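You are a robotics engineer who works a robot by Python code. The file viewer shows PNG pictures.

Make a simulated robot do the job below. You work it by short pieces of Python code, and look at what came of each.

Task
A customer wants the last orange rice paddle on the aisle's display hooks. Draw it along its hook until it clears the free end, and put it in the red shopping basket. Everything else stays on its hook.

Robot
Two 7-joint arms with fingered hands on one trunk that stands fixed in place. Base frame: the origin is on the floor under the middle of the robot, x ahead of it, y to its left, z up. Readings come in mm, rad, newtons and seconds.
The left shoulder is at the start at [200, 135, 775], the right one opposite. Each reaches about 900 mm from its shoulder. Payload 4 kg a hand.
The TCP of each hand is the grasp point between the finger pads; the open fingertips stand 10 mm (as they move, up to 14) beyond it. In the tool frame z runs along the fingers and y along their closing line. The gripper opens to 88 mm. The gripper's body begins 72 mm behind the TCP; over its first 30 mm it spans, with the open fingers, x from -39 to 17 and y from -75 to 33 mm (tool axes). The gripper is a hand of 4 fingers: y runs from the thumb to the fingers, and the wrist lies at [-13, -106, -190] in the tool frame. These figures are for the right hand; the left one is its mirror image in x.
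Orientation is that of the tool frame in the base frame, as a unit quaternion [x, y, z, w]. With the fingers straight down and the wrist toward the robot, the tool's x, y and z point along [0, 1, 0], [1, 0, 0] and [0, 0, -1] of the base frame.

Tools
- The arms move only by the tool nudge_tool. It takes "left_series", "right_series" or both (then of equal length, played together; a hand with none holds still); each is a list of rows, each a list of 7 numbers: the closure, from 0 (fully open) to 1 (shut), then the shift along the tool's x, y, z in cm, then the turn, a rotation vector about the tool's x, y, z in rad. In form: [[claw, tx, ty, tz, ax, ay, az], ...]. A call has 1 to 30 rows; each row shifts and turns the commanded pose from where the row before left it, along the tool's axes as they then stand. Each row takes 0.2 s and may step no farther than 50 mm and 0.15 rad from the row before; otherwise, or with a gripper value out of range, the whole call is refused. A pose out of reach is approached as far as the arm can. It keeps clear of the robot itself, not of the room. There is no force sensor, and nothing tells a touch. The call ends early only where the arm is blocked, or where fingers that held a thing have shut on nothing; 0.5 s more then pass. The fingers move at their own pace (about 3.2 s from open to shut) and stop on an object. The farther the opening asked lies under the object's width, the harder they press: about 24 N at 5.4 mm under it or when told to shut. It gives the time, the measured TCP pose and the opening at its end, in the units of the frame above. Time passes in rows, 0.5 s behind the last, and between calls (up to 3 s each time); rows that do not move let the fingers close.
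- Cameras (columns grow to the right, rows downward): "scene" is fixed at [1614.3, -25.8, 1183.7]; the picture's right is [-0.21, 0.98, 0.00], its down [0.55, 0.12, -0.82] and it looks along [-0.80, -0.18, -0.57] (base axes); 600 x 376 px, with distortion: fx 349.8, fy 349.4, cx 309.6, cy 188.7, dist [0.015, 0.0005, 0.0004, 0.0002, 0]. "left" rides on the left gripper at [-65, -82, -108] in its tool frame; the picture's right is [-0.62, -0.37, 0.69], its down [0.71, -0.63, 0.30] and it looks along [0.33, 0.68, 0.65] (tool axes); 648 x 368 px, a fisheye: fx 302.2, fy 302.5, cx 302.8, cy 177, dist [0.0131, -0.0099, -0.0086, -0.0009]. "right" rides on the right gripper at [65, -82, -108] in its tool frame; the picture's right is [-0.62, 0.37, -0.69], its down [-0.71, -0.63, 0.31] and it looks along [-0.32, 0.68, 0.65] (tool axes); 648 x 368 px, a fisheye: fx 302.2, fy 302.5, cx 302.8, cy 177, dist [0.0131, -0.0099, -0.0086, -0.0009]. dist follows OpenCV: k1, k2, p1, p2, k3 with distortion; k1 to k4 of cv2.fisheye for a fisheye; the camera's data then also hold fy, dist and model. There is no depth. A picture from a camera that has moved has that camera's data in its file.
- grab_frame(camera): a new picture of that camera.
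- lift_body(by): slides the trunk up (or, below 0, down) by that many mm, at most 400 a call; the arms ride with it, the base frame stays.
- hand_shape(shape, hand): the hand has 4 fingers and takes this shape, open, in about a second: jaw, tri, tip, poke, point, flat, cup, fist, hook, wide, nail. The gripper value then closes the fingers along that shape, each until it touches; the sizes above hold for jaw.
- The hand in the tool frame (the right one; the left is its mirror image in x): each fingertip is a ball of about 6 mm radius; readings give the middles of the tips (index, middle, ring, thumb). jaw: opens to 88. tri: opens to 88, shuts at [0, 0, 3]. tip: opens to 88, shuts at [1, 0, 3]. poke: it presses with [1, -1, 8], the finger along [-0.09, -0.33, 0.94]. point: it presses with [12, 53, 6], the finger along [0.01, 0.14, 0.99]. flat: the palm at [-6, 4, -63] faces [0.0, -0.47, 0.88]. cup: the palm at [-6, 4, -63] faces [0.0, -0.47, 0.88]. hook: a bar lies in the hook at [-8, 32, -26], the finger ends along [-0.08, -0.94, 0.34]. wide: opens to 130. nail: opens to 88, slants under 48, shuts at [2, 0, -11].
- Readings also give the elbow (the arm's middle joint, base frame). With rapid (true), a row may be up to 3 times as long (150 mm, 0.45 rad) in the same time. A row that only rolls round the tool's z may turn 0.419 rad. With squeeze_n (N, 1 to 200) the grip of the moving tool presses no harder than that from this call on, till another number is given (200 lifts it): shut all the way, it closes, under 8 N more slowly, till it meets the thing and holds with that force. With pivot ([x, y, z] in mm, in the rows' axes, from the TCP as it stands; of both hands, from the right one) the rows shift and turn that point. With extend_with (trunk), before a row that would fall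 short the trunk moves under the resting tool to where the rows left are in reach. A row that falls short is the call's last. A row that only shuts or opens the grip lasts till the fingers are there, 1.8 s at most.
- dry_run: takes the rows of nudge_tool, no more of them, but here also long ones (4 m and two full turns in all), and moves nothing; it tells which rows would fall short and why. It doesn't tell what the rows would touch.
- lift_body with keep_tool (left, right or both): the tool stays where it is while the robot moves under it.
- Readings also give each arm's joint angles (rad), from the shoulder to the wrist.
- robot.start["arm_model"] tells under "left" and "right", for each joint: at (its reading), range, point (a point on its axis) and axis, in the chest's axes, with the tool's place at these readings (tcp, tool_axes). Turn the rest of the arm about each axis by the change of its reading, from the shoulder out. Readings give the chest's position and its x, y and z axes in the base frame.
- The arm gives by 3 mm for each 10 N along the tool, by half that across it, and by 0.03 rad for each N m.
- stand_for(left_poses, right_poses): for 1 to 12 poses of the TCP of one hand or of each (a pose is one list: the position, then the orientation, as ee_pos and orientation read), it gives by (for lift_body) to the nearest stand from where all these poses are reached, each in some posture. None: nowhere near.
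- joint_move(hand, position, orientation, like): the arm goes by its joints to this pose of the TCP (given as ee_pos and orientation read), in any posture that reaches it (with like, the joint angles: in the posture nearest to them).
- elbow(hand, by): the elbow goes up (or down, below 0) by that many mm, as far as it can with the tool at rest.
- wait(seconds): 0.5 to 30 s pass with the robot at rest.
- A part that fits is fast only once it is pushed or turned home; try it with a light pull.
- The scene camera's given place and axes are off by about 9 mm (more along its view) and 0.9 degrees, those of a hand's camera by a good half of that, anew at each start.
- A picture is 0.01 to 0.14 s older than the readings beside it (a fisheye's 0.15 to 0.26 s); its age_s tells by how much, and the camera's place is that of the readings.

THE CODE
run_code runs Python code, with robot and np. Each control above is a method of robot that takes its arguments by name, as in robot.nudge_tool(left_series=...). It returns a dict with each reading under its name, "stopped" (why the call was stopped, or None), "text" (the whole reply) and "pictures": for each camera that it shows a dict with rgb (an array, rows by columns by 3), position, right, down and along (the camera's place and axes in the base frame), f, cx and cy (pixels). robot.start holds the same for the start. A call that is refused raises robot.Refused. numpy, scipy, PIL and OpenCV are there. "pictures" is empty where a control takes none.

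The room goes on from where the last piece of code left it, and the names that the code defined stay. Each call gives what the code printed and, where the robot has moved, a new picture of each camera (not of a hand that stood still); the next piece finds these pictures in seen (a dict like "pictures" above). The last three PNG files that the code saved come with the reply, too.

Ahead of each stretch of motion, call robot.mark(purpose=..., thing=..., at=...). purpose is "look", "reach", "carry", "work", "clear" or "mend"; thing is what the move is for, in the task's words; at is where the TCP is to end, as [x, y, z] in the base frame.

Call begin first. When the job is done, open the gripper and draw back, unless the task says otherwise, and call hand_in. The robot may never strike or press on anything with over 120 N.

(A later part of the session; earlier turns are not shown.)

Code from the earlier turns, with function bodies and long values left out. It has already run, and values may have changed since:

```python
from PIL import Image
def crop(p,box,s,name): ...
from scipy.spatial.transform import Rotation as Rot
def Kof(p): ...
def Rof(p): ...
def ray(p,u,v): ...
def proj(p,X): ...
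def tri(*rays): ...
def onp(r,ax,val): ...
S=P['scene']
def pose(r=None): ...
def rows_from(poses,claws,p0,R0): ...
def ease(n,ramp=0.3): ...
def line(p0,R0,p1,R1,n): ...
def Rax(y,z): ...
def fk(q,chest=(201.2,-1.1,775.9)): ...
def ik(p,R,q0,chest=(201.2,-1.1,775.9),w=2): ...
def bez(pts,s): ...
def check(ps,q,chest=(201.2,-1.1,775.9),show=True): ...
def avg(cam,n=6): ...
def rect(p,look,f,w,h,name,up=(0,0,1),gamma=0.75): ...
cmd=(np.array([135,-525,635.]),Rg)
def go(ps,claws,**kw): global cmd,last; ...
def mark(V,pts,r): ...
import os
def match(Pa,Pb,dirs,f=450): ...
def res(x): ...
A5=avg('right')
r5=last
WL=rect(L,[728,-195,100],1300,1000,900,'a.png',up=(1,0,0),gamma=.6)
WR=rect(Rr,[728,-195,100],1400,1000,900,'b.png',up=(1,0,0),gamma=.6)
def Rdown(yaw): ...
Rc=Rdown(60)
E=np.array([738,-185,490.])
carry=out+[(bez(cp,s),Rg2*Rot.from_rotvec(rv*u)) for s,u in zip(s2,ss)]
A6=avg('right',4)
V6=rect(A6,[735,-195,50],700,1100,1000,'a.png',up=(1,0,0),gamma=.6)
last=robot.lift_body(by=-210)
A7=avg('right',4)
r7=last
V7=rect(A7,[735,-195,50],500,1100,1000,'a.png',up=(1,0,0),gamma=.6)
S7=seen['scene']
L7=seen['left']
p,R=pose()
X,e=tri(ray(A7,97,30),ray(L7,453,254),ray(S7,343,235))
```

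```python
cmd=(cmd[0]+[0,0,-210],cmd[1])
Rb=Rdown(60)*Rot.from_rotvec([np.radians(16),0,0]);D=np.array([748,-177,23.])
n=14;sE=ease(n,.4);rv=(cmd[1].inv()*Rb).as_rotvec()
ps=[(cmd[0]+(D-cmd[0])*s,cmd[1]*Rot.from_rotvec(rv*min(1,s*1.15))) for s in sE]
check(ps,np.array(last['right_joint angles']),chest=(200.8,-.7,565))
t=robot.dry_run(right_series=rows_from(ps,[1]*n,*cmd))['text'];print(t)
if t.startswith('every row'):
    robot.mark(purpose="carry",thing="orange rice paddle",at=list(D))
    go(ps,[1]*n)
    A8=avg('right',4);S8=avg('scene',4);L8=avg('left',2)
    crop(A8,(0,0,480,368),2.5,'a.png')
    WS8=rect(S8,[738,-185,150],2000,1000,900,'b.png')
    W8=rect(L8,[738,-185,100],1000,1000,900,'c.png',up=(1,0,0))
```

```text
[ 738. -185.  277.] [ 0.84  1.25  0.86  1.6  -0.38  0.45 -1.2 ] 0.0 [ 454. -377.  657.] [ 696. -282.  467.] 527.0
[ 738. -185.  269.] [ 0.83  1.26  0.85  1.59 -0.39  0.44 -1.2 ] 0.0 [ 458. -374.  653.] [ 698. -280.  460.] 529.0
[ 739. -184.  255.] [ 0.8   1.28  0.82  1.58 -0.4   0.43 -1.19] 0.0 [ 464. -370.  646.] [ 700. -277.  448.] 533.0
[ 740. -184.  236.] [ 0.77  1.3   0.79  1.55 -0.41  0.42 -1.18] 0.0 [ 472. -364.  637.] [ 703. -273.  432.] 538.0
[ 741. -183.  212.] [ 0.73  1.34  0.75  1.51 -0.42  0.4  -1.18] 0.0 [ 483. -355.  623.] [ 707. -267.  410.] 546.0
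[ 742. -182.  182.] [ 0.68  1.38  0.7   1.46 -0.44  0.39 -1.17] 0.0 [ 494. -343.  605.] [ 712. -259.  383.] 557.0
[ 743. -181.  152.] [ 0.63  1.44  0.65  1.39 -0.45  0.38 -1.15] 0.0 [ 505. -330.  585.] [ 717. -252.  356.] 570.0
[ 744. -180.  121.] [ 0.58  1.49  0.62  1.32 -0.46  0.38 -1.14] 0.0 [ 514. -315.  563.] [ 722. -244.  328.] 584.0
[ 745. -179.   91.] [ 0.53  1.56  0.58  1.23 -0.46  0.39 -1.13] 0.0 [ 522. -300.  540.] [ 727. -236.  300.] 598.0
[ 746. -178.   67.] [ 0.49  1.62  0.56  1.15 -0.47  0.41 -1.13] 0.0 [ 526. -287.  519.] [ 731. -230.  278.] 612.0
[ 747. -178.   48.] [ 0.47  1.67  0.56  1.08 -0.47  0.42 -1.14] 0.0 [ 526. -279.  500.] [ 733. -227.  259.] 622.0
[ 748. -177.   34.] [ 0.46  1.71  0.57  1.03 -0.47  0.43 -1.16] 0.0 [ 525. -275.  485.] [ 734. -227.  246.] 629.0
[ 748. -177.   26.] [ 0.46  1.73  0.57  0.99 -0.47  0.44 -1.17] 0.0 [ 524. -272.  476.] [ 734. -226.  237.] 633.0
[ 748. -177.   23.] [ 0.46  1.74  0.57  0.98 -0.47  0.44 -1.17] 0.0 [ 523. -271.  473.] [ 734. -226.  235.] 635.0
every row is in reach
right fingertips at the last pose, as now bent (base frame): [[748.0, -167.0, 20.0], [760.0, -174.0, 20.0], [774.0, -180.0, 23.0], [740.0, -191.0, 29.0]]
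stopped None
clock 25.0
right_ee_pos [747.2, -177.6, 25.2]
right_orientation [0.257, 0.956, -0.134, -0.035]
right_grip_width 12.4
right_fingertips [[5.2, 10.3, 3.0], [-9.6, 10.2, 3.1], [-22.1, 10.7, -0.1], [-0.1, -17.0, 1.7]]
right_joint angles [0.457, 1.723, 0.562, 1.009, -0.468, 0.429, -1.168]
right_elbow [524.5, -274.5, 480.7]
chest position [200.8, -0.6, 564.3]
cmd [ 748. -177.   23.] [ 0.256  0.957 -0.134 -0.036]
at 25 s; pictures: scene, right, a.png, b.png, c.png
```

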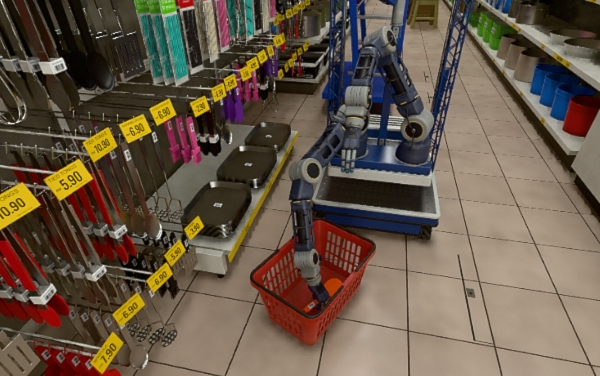

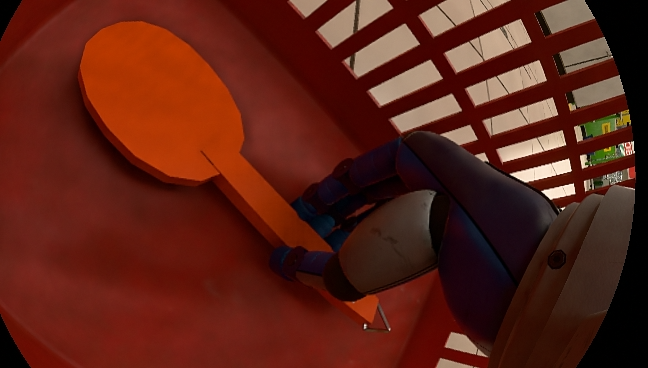

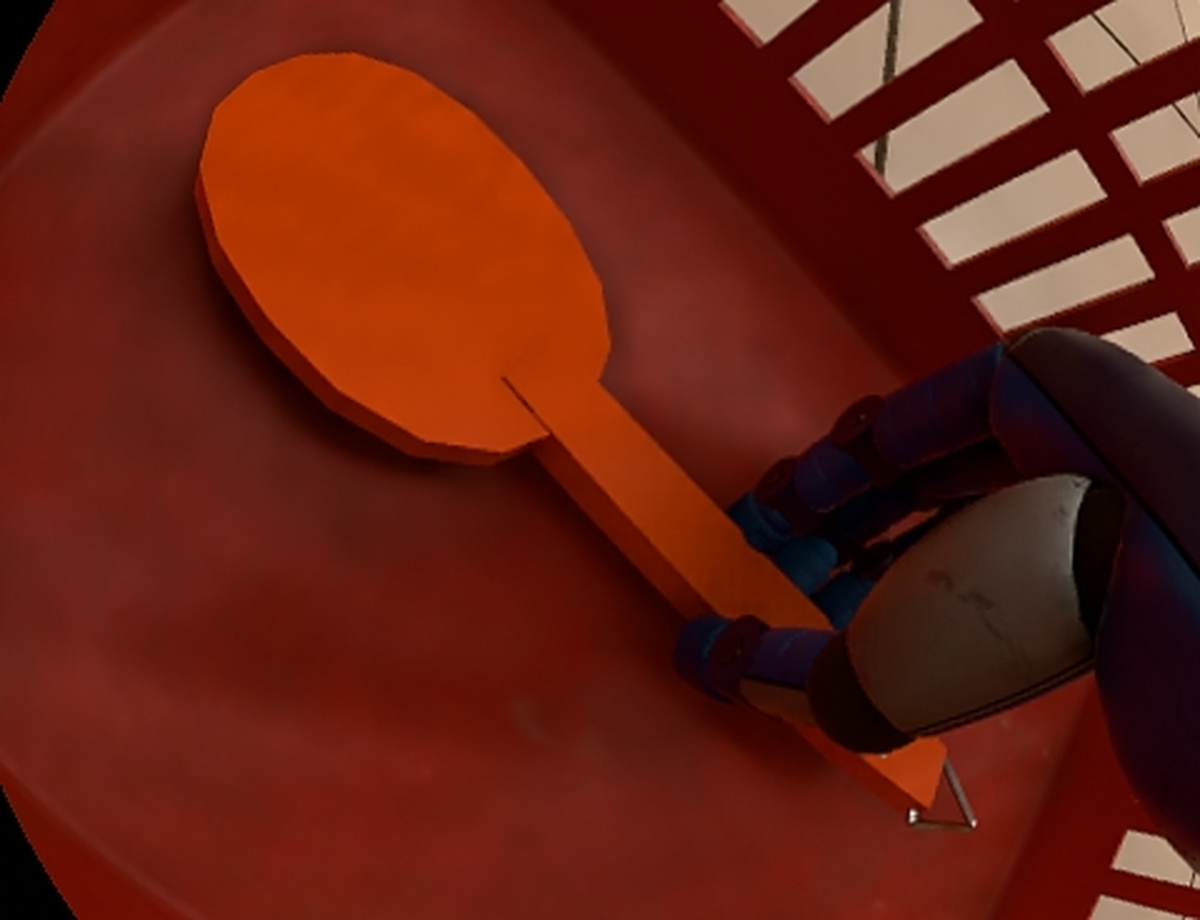

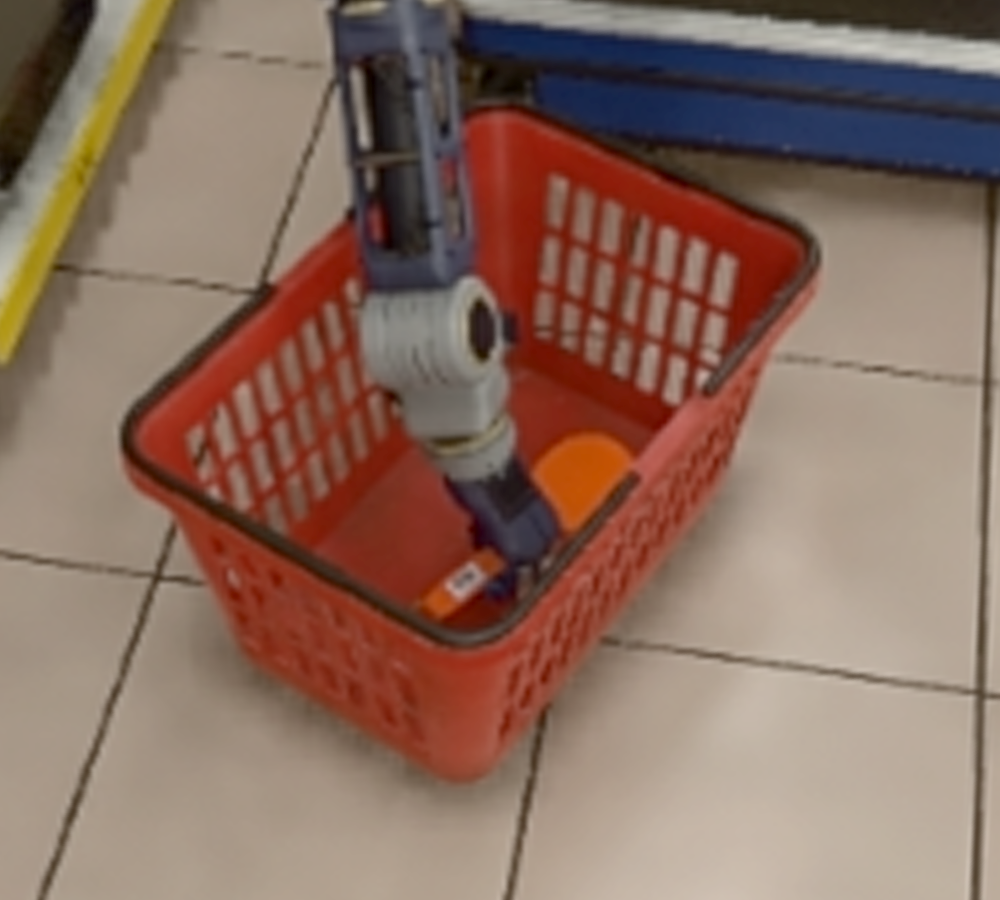

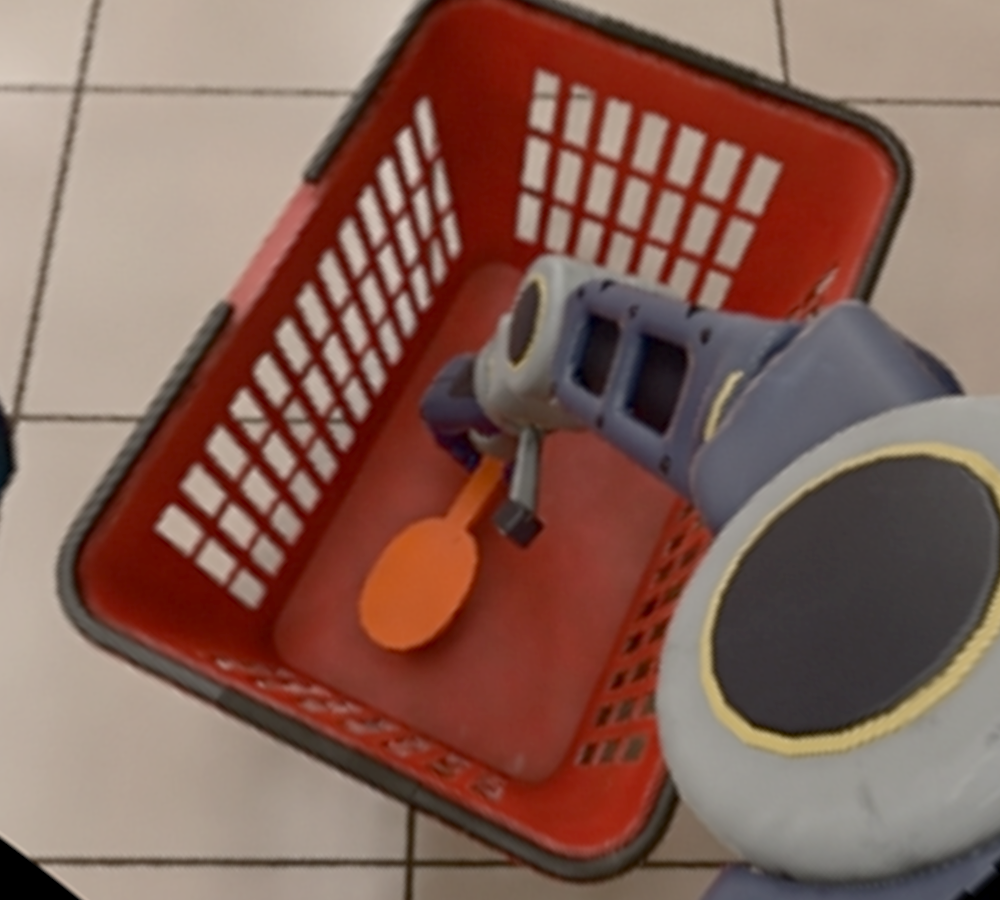

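```python
X,e=tri(ray(V7,580,532),ray(V6,577,524),ray(A8,210,287));print(X,e)
if -4<X[2]<14:
    U=np.array([715,-215,380.]);n=14;sE=ease(n,.35);rv=(cmd[1].inv()*Rc).as_rotvec()
    up=[(cmd[0]+(U-cmd[0])*np.array([s**3,s**3,s]),cmd[1]*Rot.from_rotvec(rv*min(1,s*1.25))) for s in sE]
    ps=[cmd]+up;cl=[0.6]+list(np.linspace(0.6,0,n-3))+[0]*3
    t=robot.dry_run(right_series=rows_from(ps,cl,*cmd))['text'];print(t)
    if t.startswith('every row'):
        robot.mark(purpose="clear",thing="orange rice paddle",at=list(U))
        go(ps,cl)
        S9=avg('scene',4);L9=avg('left',2)
        rect(S9,[738,-185,150],2000,1000,900,'a.png')
        rect(L9,[738,-185,100],1000,1000,900,'b.png',up=(1,0,0))
        rect(S9,[140,-650,640],4500,1000,1000,'c.png');None
```

```text
[ 724.6 -215.   -15.5] [0.7, 0.5, 0.3]
at 25 s; pictures: none, as the robot has not moved
```

```python
vv=np.array([0.42,0.907,0]);uu=np.array([-0.907,0.42,0]);c=np.array([737,-192,0])
for z in (0,5,10,15):
    f=lambda p,uv,ax:round(float((onp(ray(p,*uv),2,z)-c)@ax),1)
    print(z,'left edge',f(V6,(440,455),vv),f(V7,(440,455),vv),f(A8,(780/2.5,245/2.5),vv),'far edge',f(V6,(630,330),uu),f(V7,(620,330),uu),f(A8,(1040/2.5,810/2.5),uu),'near',f(V6,(460,690),uu),f(V7,(440,722),uu),f(A8,(90/2.5,85/2.5),uu),'right',f(V6,(660,570),vv),f(V7,(655,630),vv),f(A8,(90/2.5,845/2.5),vv))
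```

```text
0 left edge 108.7 109.2 106.8 far edge -177.2 -177.3 -175.8 near 171.8 176.7 171.2 right -108.2 -108.6 -105.3
5 left edge 107.2 106.9 102.5 far edge -175.2 -174.0 -167.8 near 170.9 175.4 167.7 right -107.9 -108.0 -102.8
10 left edge 105.8 104.7 98.1 far edge -173.0 -170.9 -159.9 near 170.1 174.1 164.3 right -107.6 -107.6 -100.1
15 left edge 104.3 102.3 93.8 far edge -171.0 -167.6 -151.9 near 169.3 172.8 160.8 right -107.3 -107.1 -97.4
at 25 s; pictures: none, as the robot has not moved
```

```python
D2=(cmd[0]+[0,0,-4],cmd[1])
U=np.array([715,-215,380.]);n=14;sE=ease(n,.35);rv=(cmd[1].inv()*Rc).as_rotvec()
up=[(D2[0]+(U-D2[0])*np.array([s**3,s**3,s]),cmd[1]*Rot.from_rotvec(rv*min(1,s*1.25))) for s in sE]
ps=[D2]+up;cl=[0.62]+list(np.linspace(0.62,0,n-3))+[0]*3
t=robot.dry_run(right_series=rows_from(ps,cl,*cmd))['text'];print(t)
if t.startswith('every row'):
    robot.mark(purpose="carry",thing="orange rice paddle",at=list(D2[0]))
    go([D2],[1])
    robot.mark(purpose="clear",thing="orange rice paddle",at=list(U))
    go(ps,cl)
    S9=avg('scene',4);L9=avg('left',2)
    _=rect(S9,[738,-185,150],2000,1000,900,'a.png')
    _=rect(L9,[738,-185,100],1000,1000,900,'b.png',up=(1,0,0))
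    _=rect(S9,[140,-650,640],4500,1000,1000,'c.png')
```

```text
every row is in reach
right fingertips at the last pose, as now bent (base frame): [[715.0, -204.0, 380.0], [727.0, -211.0, 380.0], [740.0, -217.0, 383.0], [706.0, -229.0, 381.0]]
stopped None
clock 25.5
right_ee_pos [747.9, -176.3, 22.8]
right_orientation [0.257, 0.956, -0.134, -0.035]
right_grip_width 12.4
right_fingertips [[5.2, 10.3, 3.0], [-9.5, 11.3, 3.0], [-21.9, 10.8, 0.0], [0.1, -16.5, 2.4]]
right_joint angles [0.454, 1.733, 0.564, 0.997, -0.468, 0.431, -1.171]
right_elbow [522.1, -269.3, 475.3]
chest position [200.8, -0.6, 564.3]
cmd [ 748. -177.   19.] [ 0.256  0.957 -0.134 -0.036]
stopped None
clock 29.6
right_ee_pos [714.6, -215.1, 382.9]
right_orientation [0.261, 0.965, -0.001, -0.001]
right_grip_width 87.7
right_fingertips [[5.3, 49.3, 2.0], [-8.6, 50.5, 3.2], [-23.2, 49.9, 0.2], [0.9, -49.6, 1.7]]
right_joint angles [0.991, 1.033, 0.979, 1.707, -0.29, 0.588, -1.196]
right_elbow [401.4, -388.2, 731.0]
chest position [200.8, -0.7, 564.4]
cmd [ 715. -215.  380.] [0.259 0.966 0.    0.   ]
at 30 s; pictures: scene, right, a.png, b.png, c.png
```

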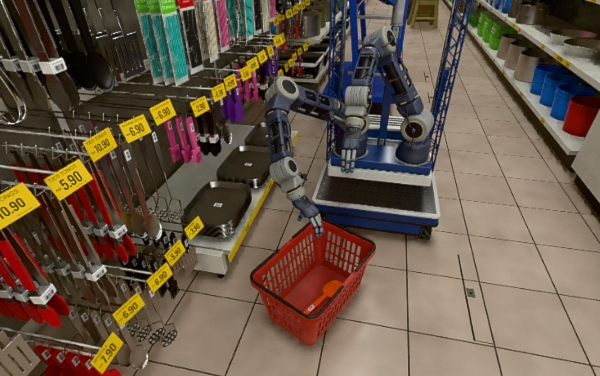

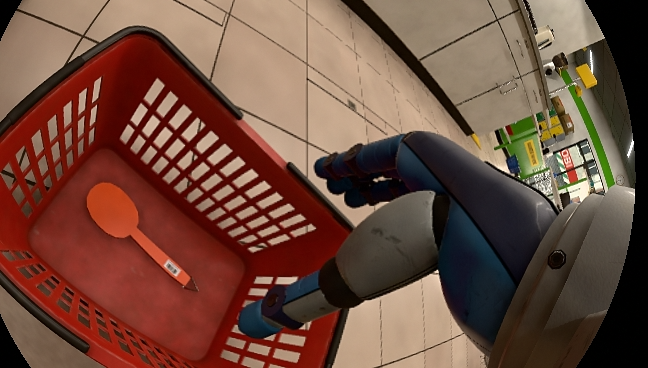

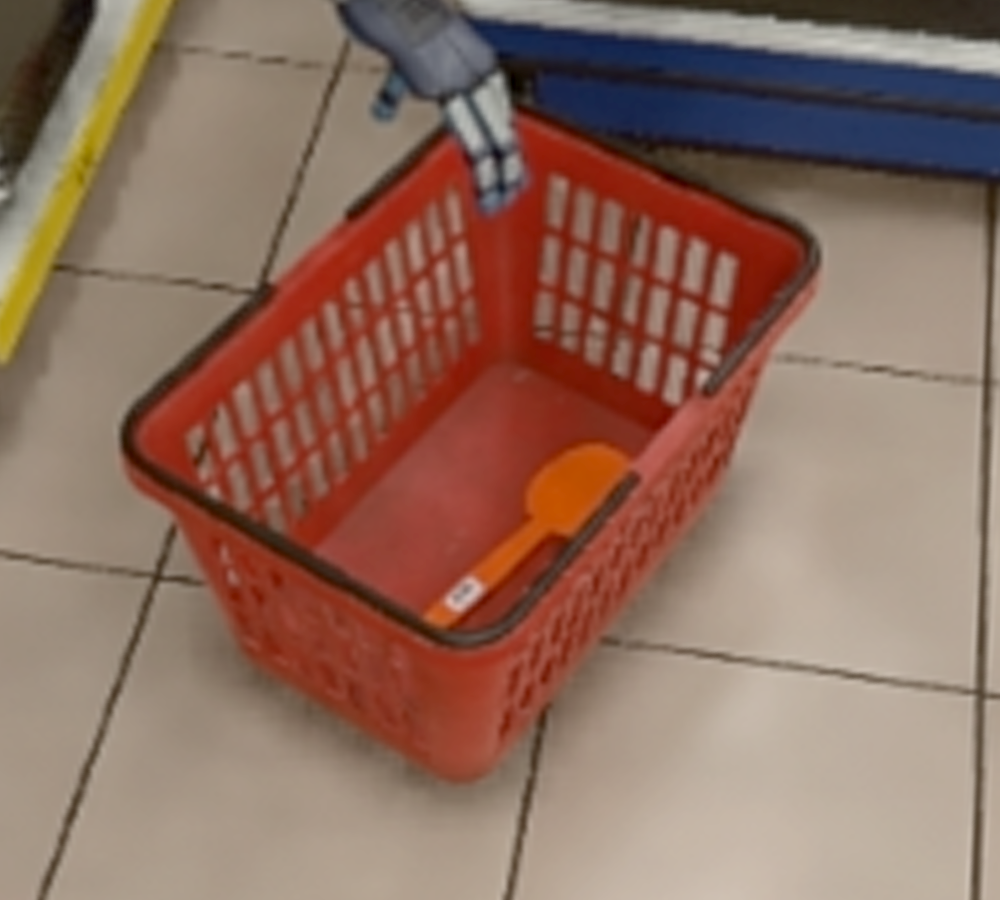

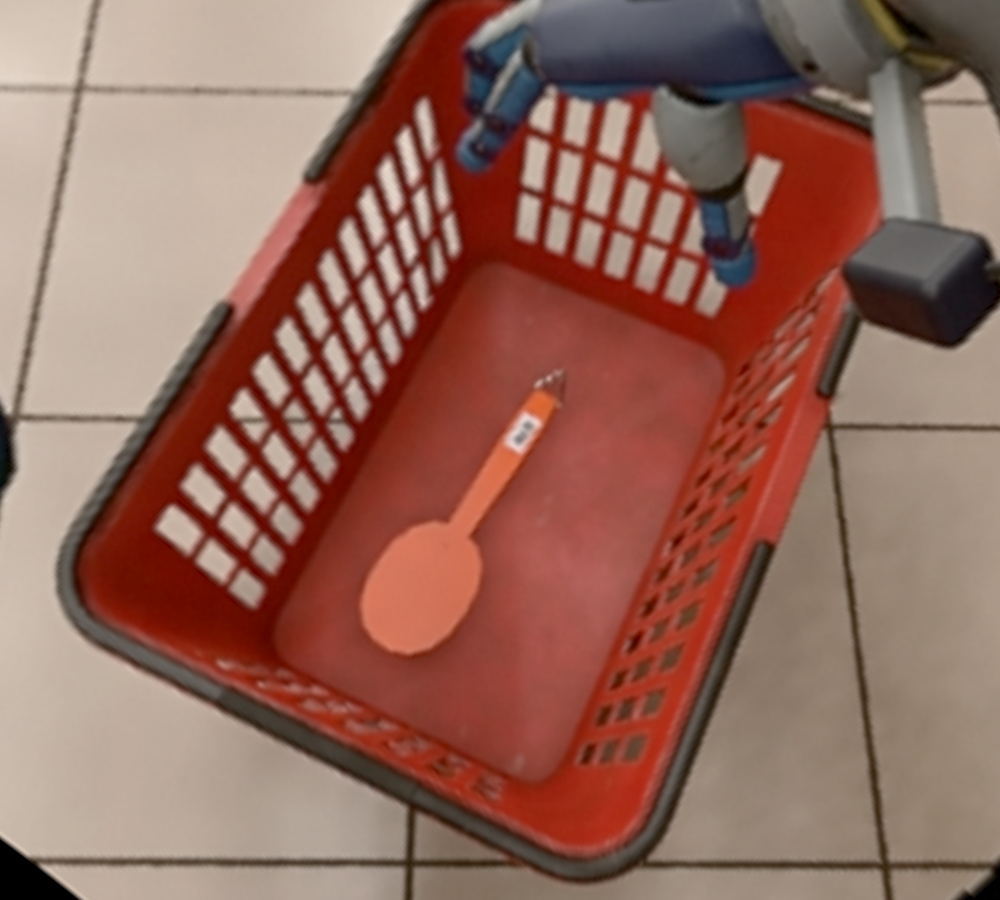

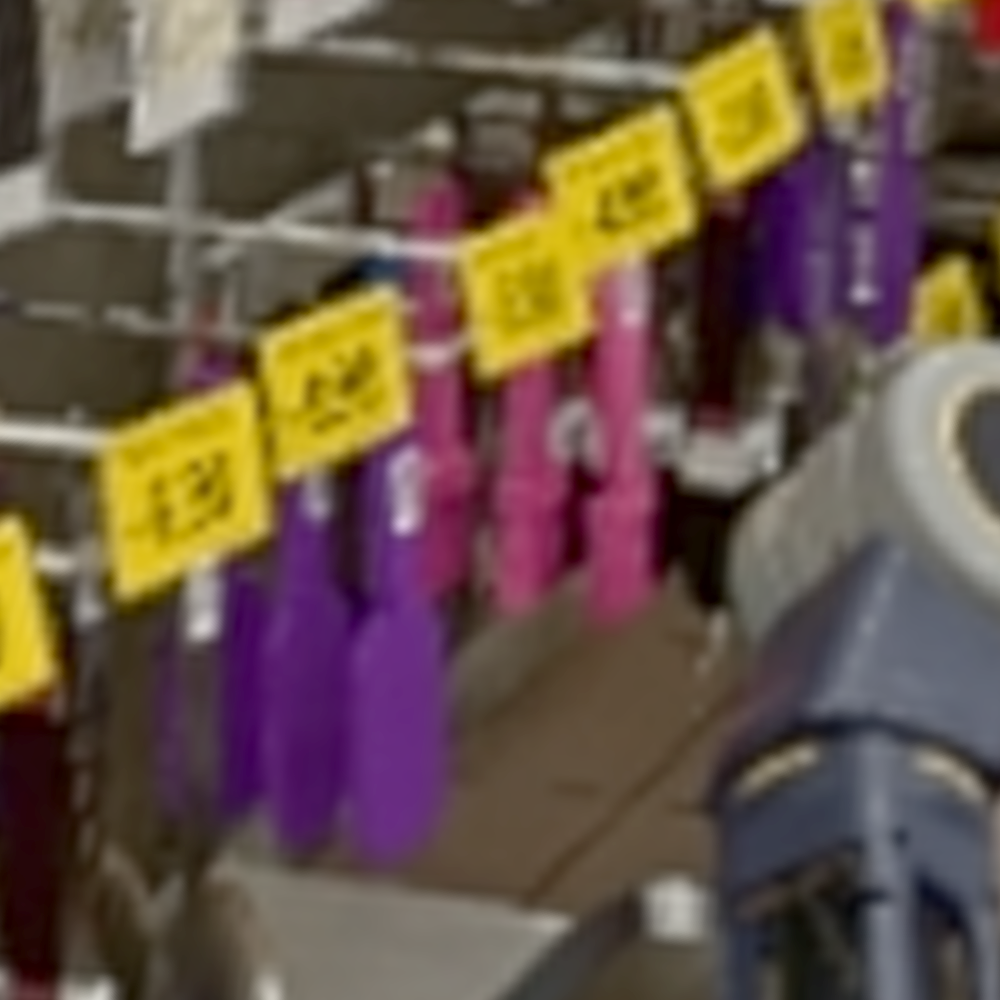

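Request:
hand_in()

```text
Handed in.
```

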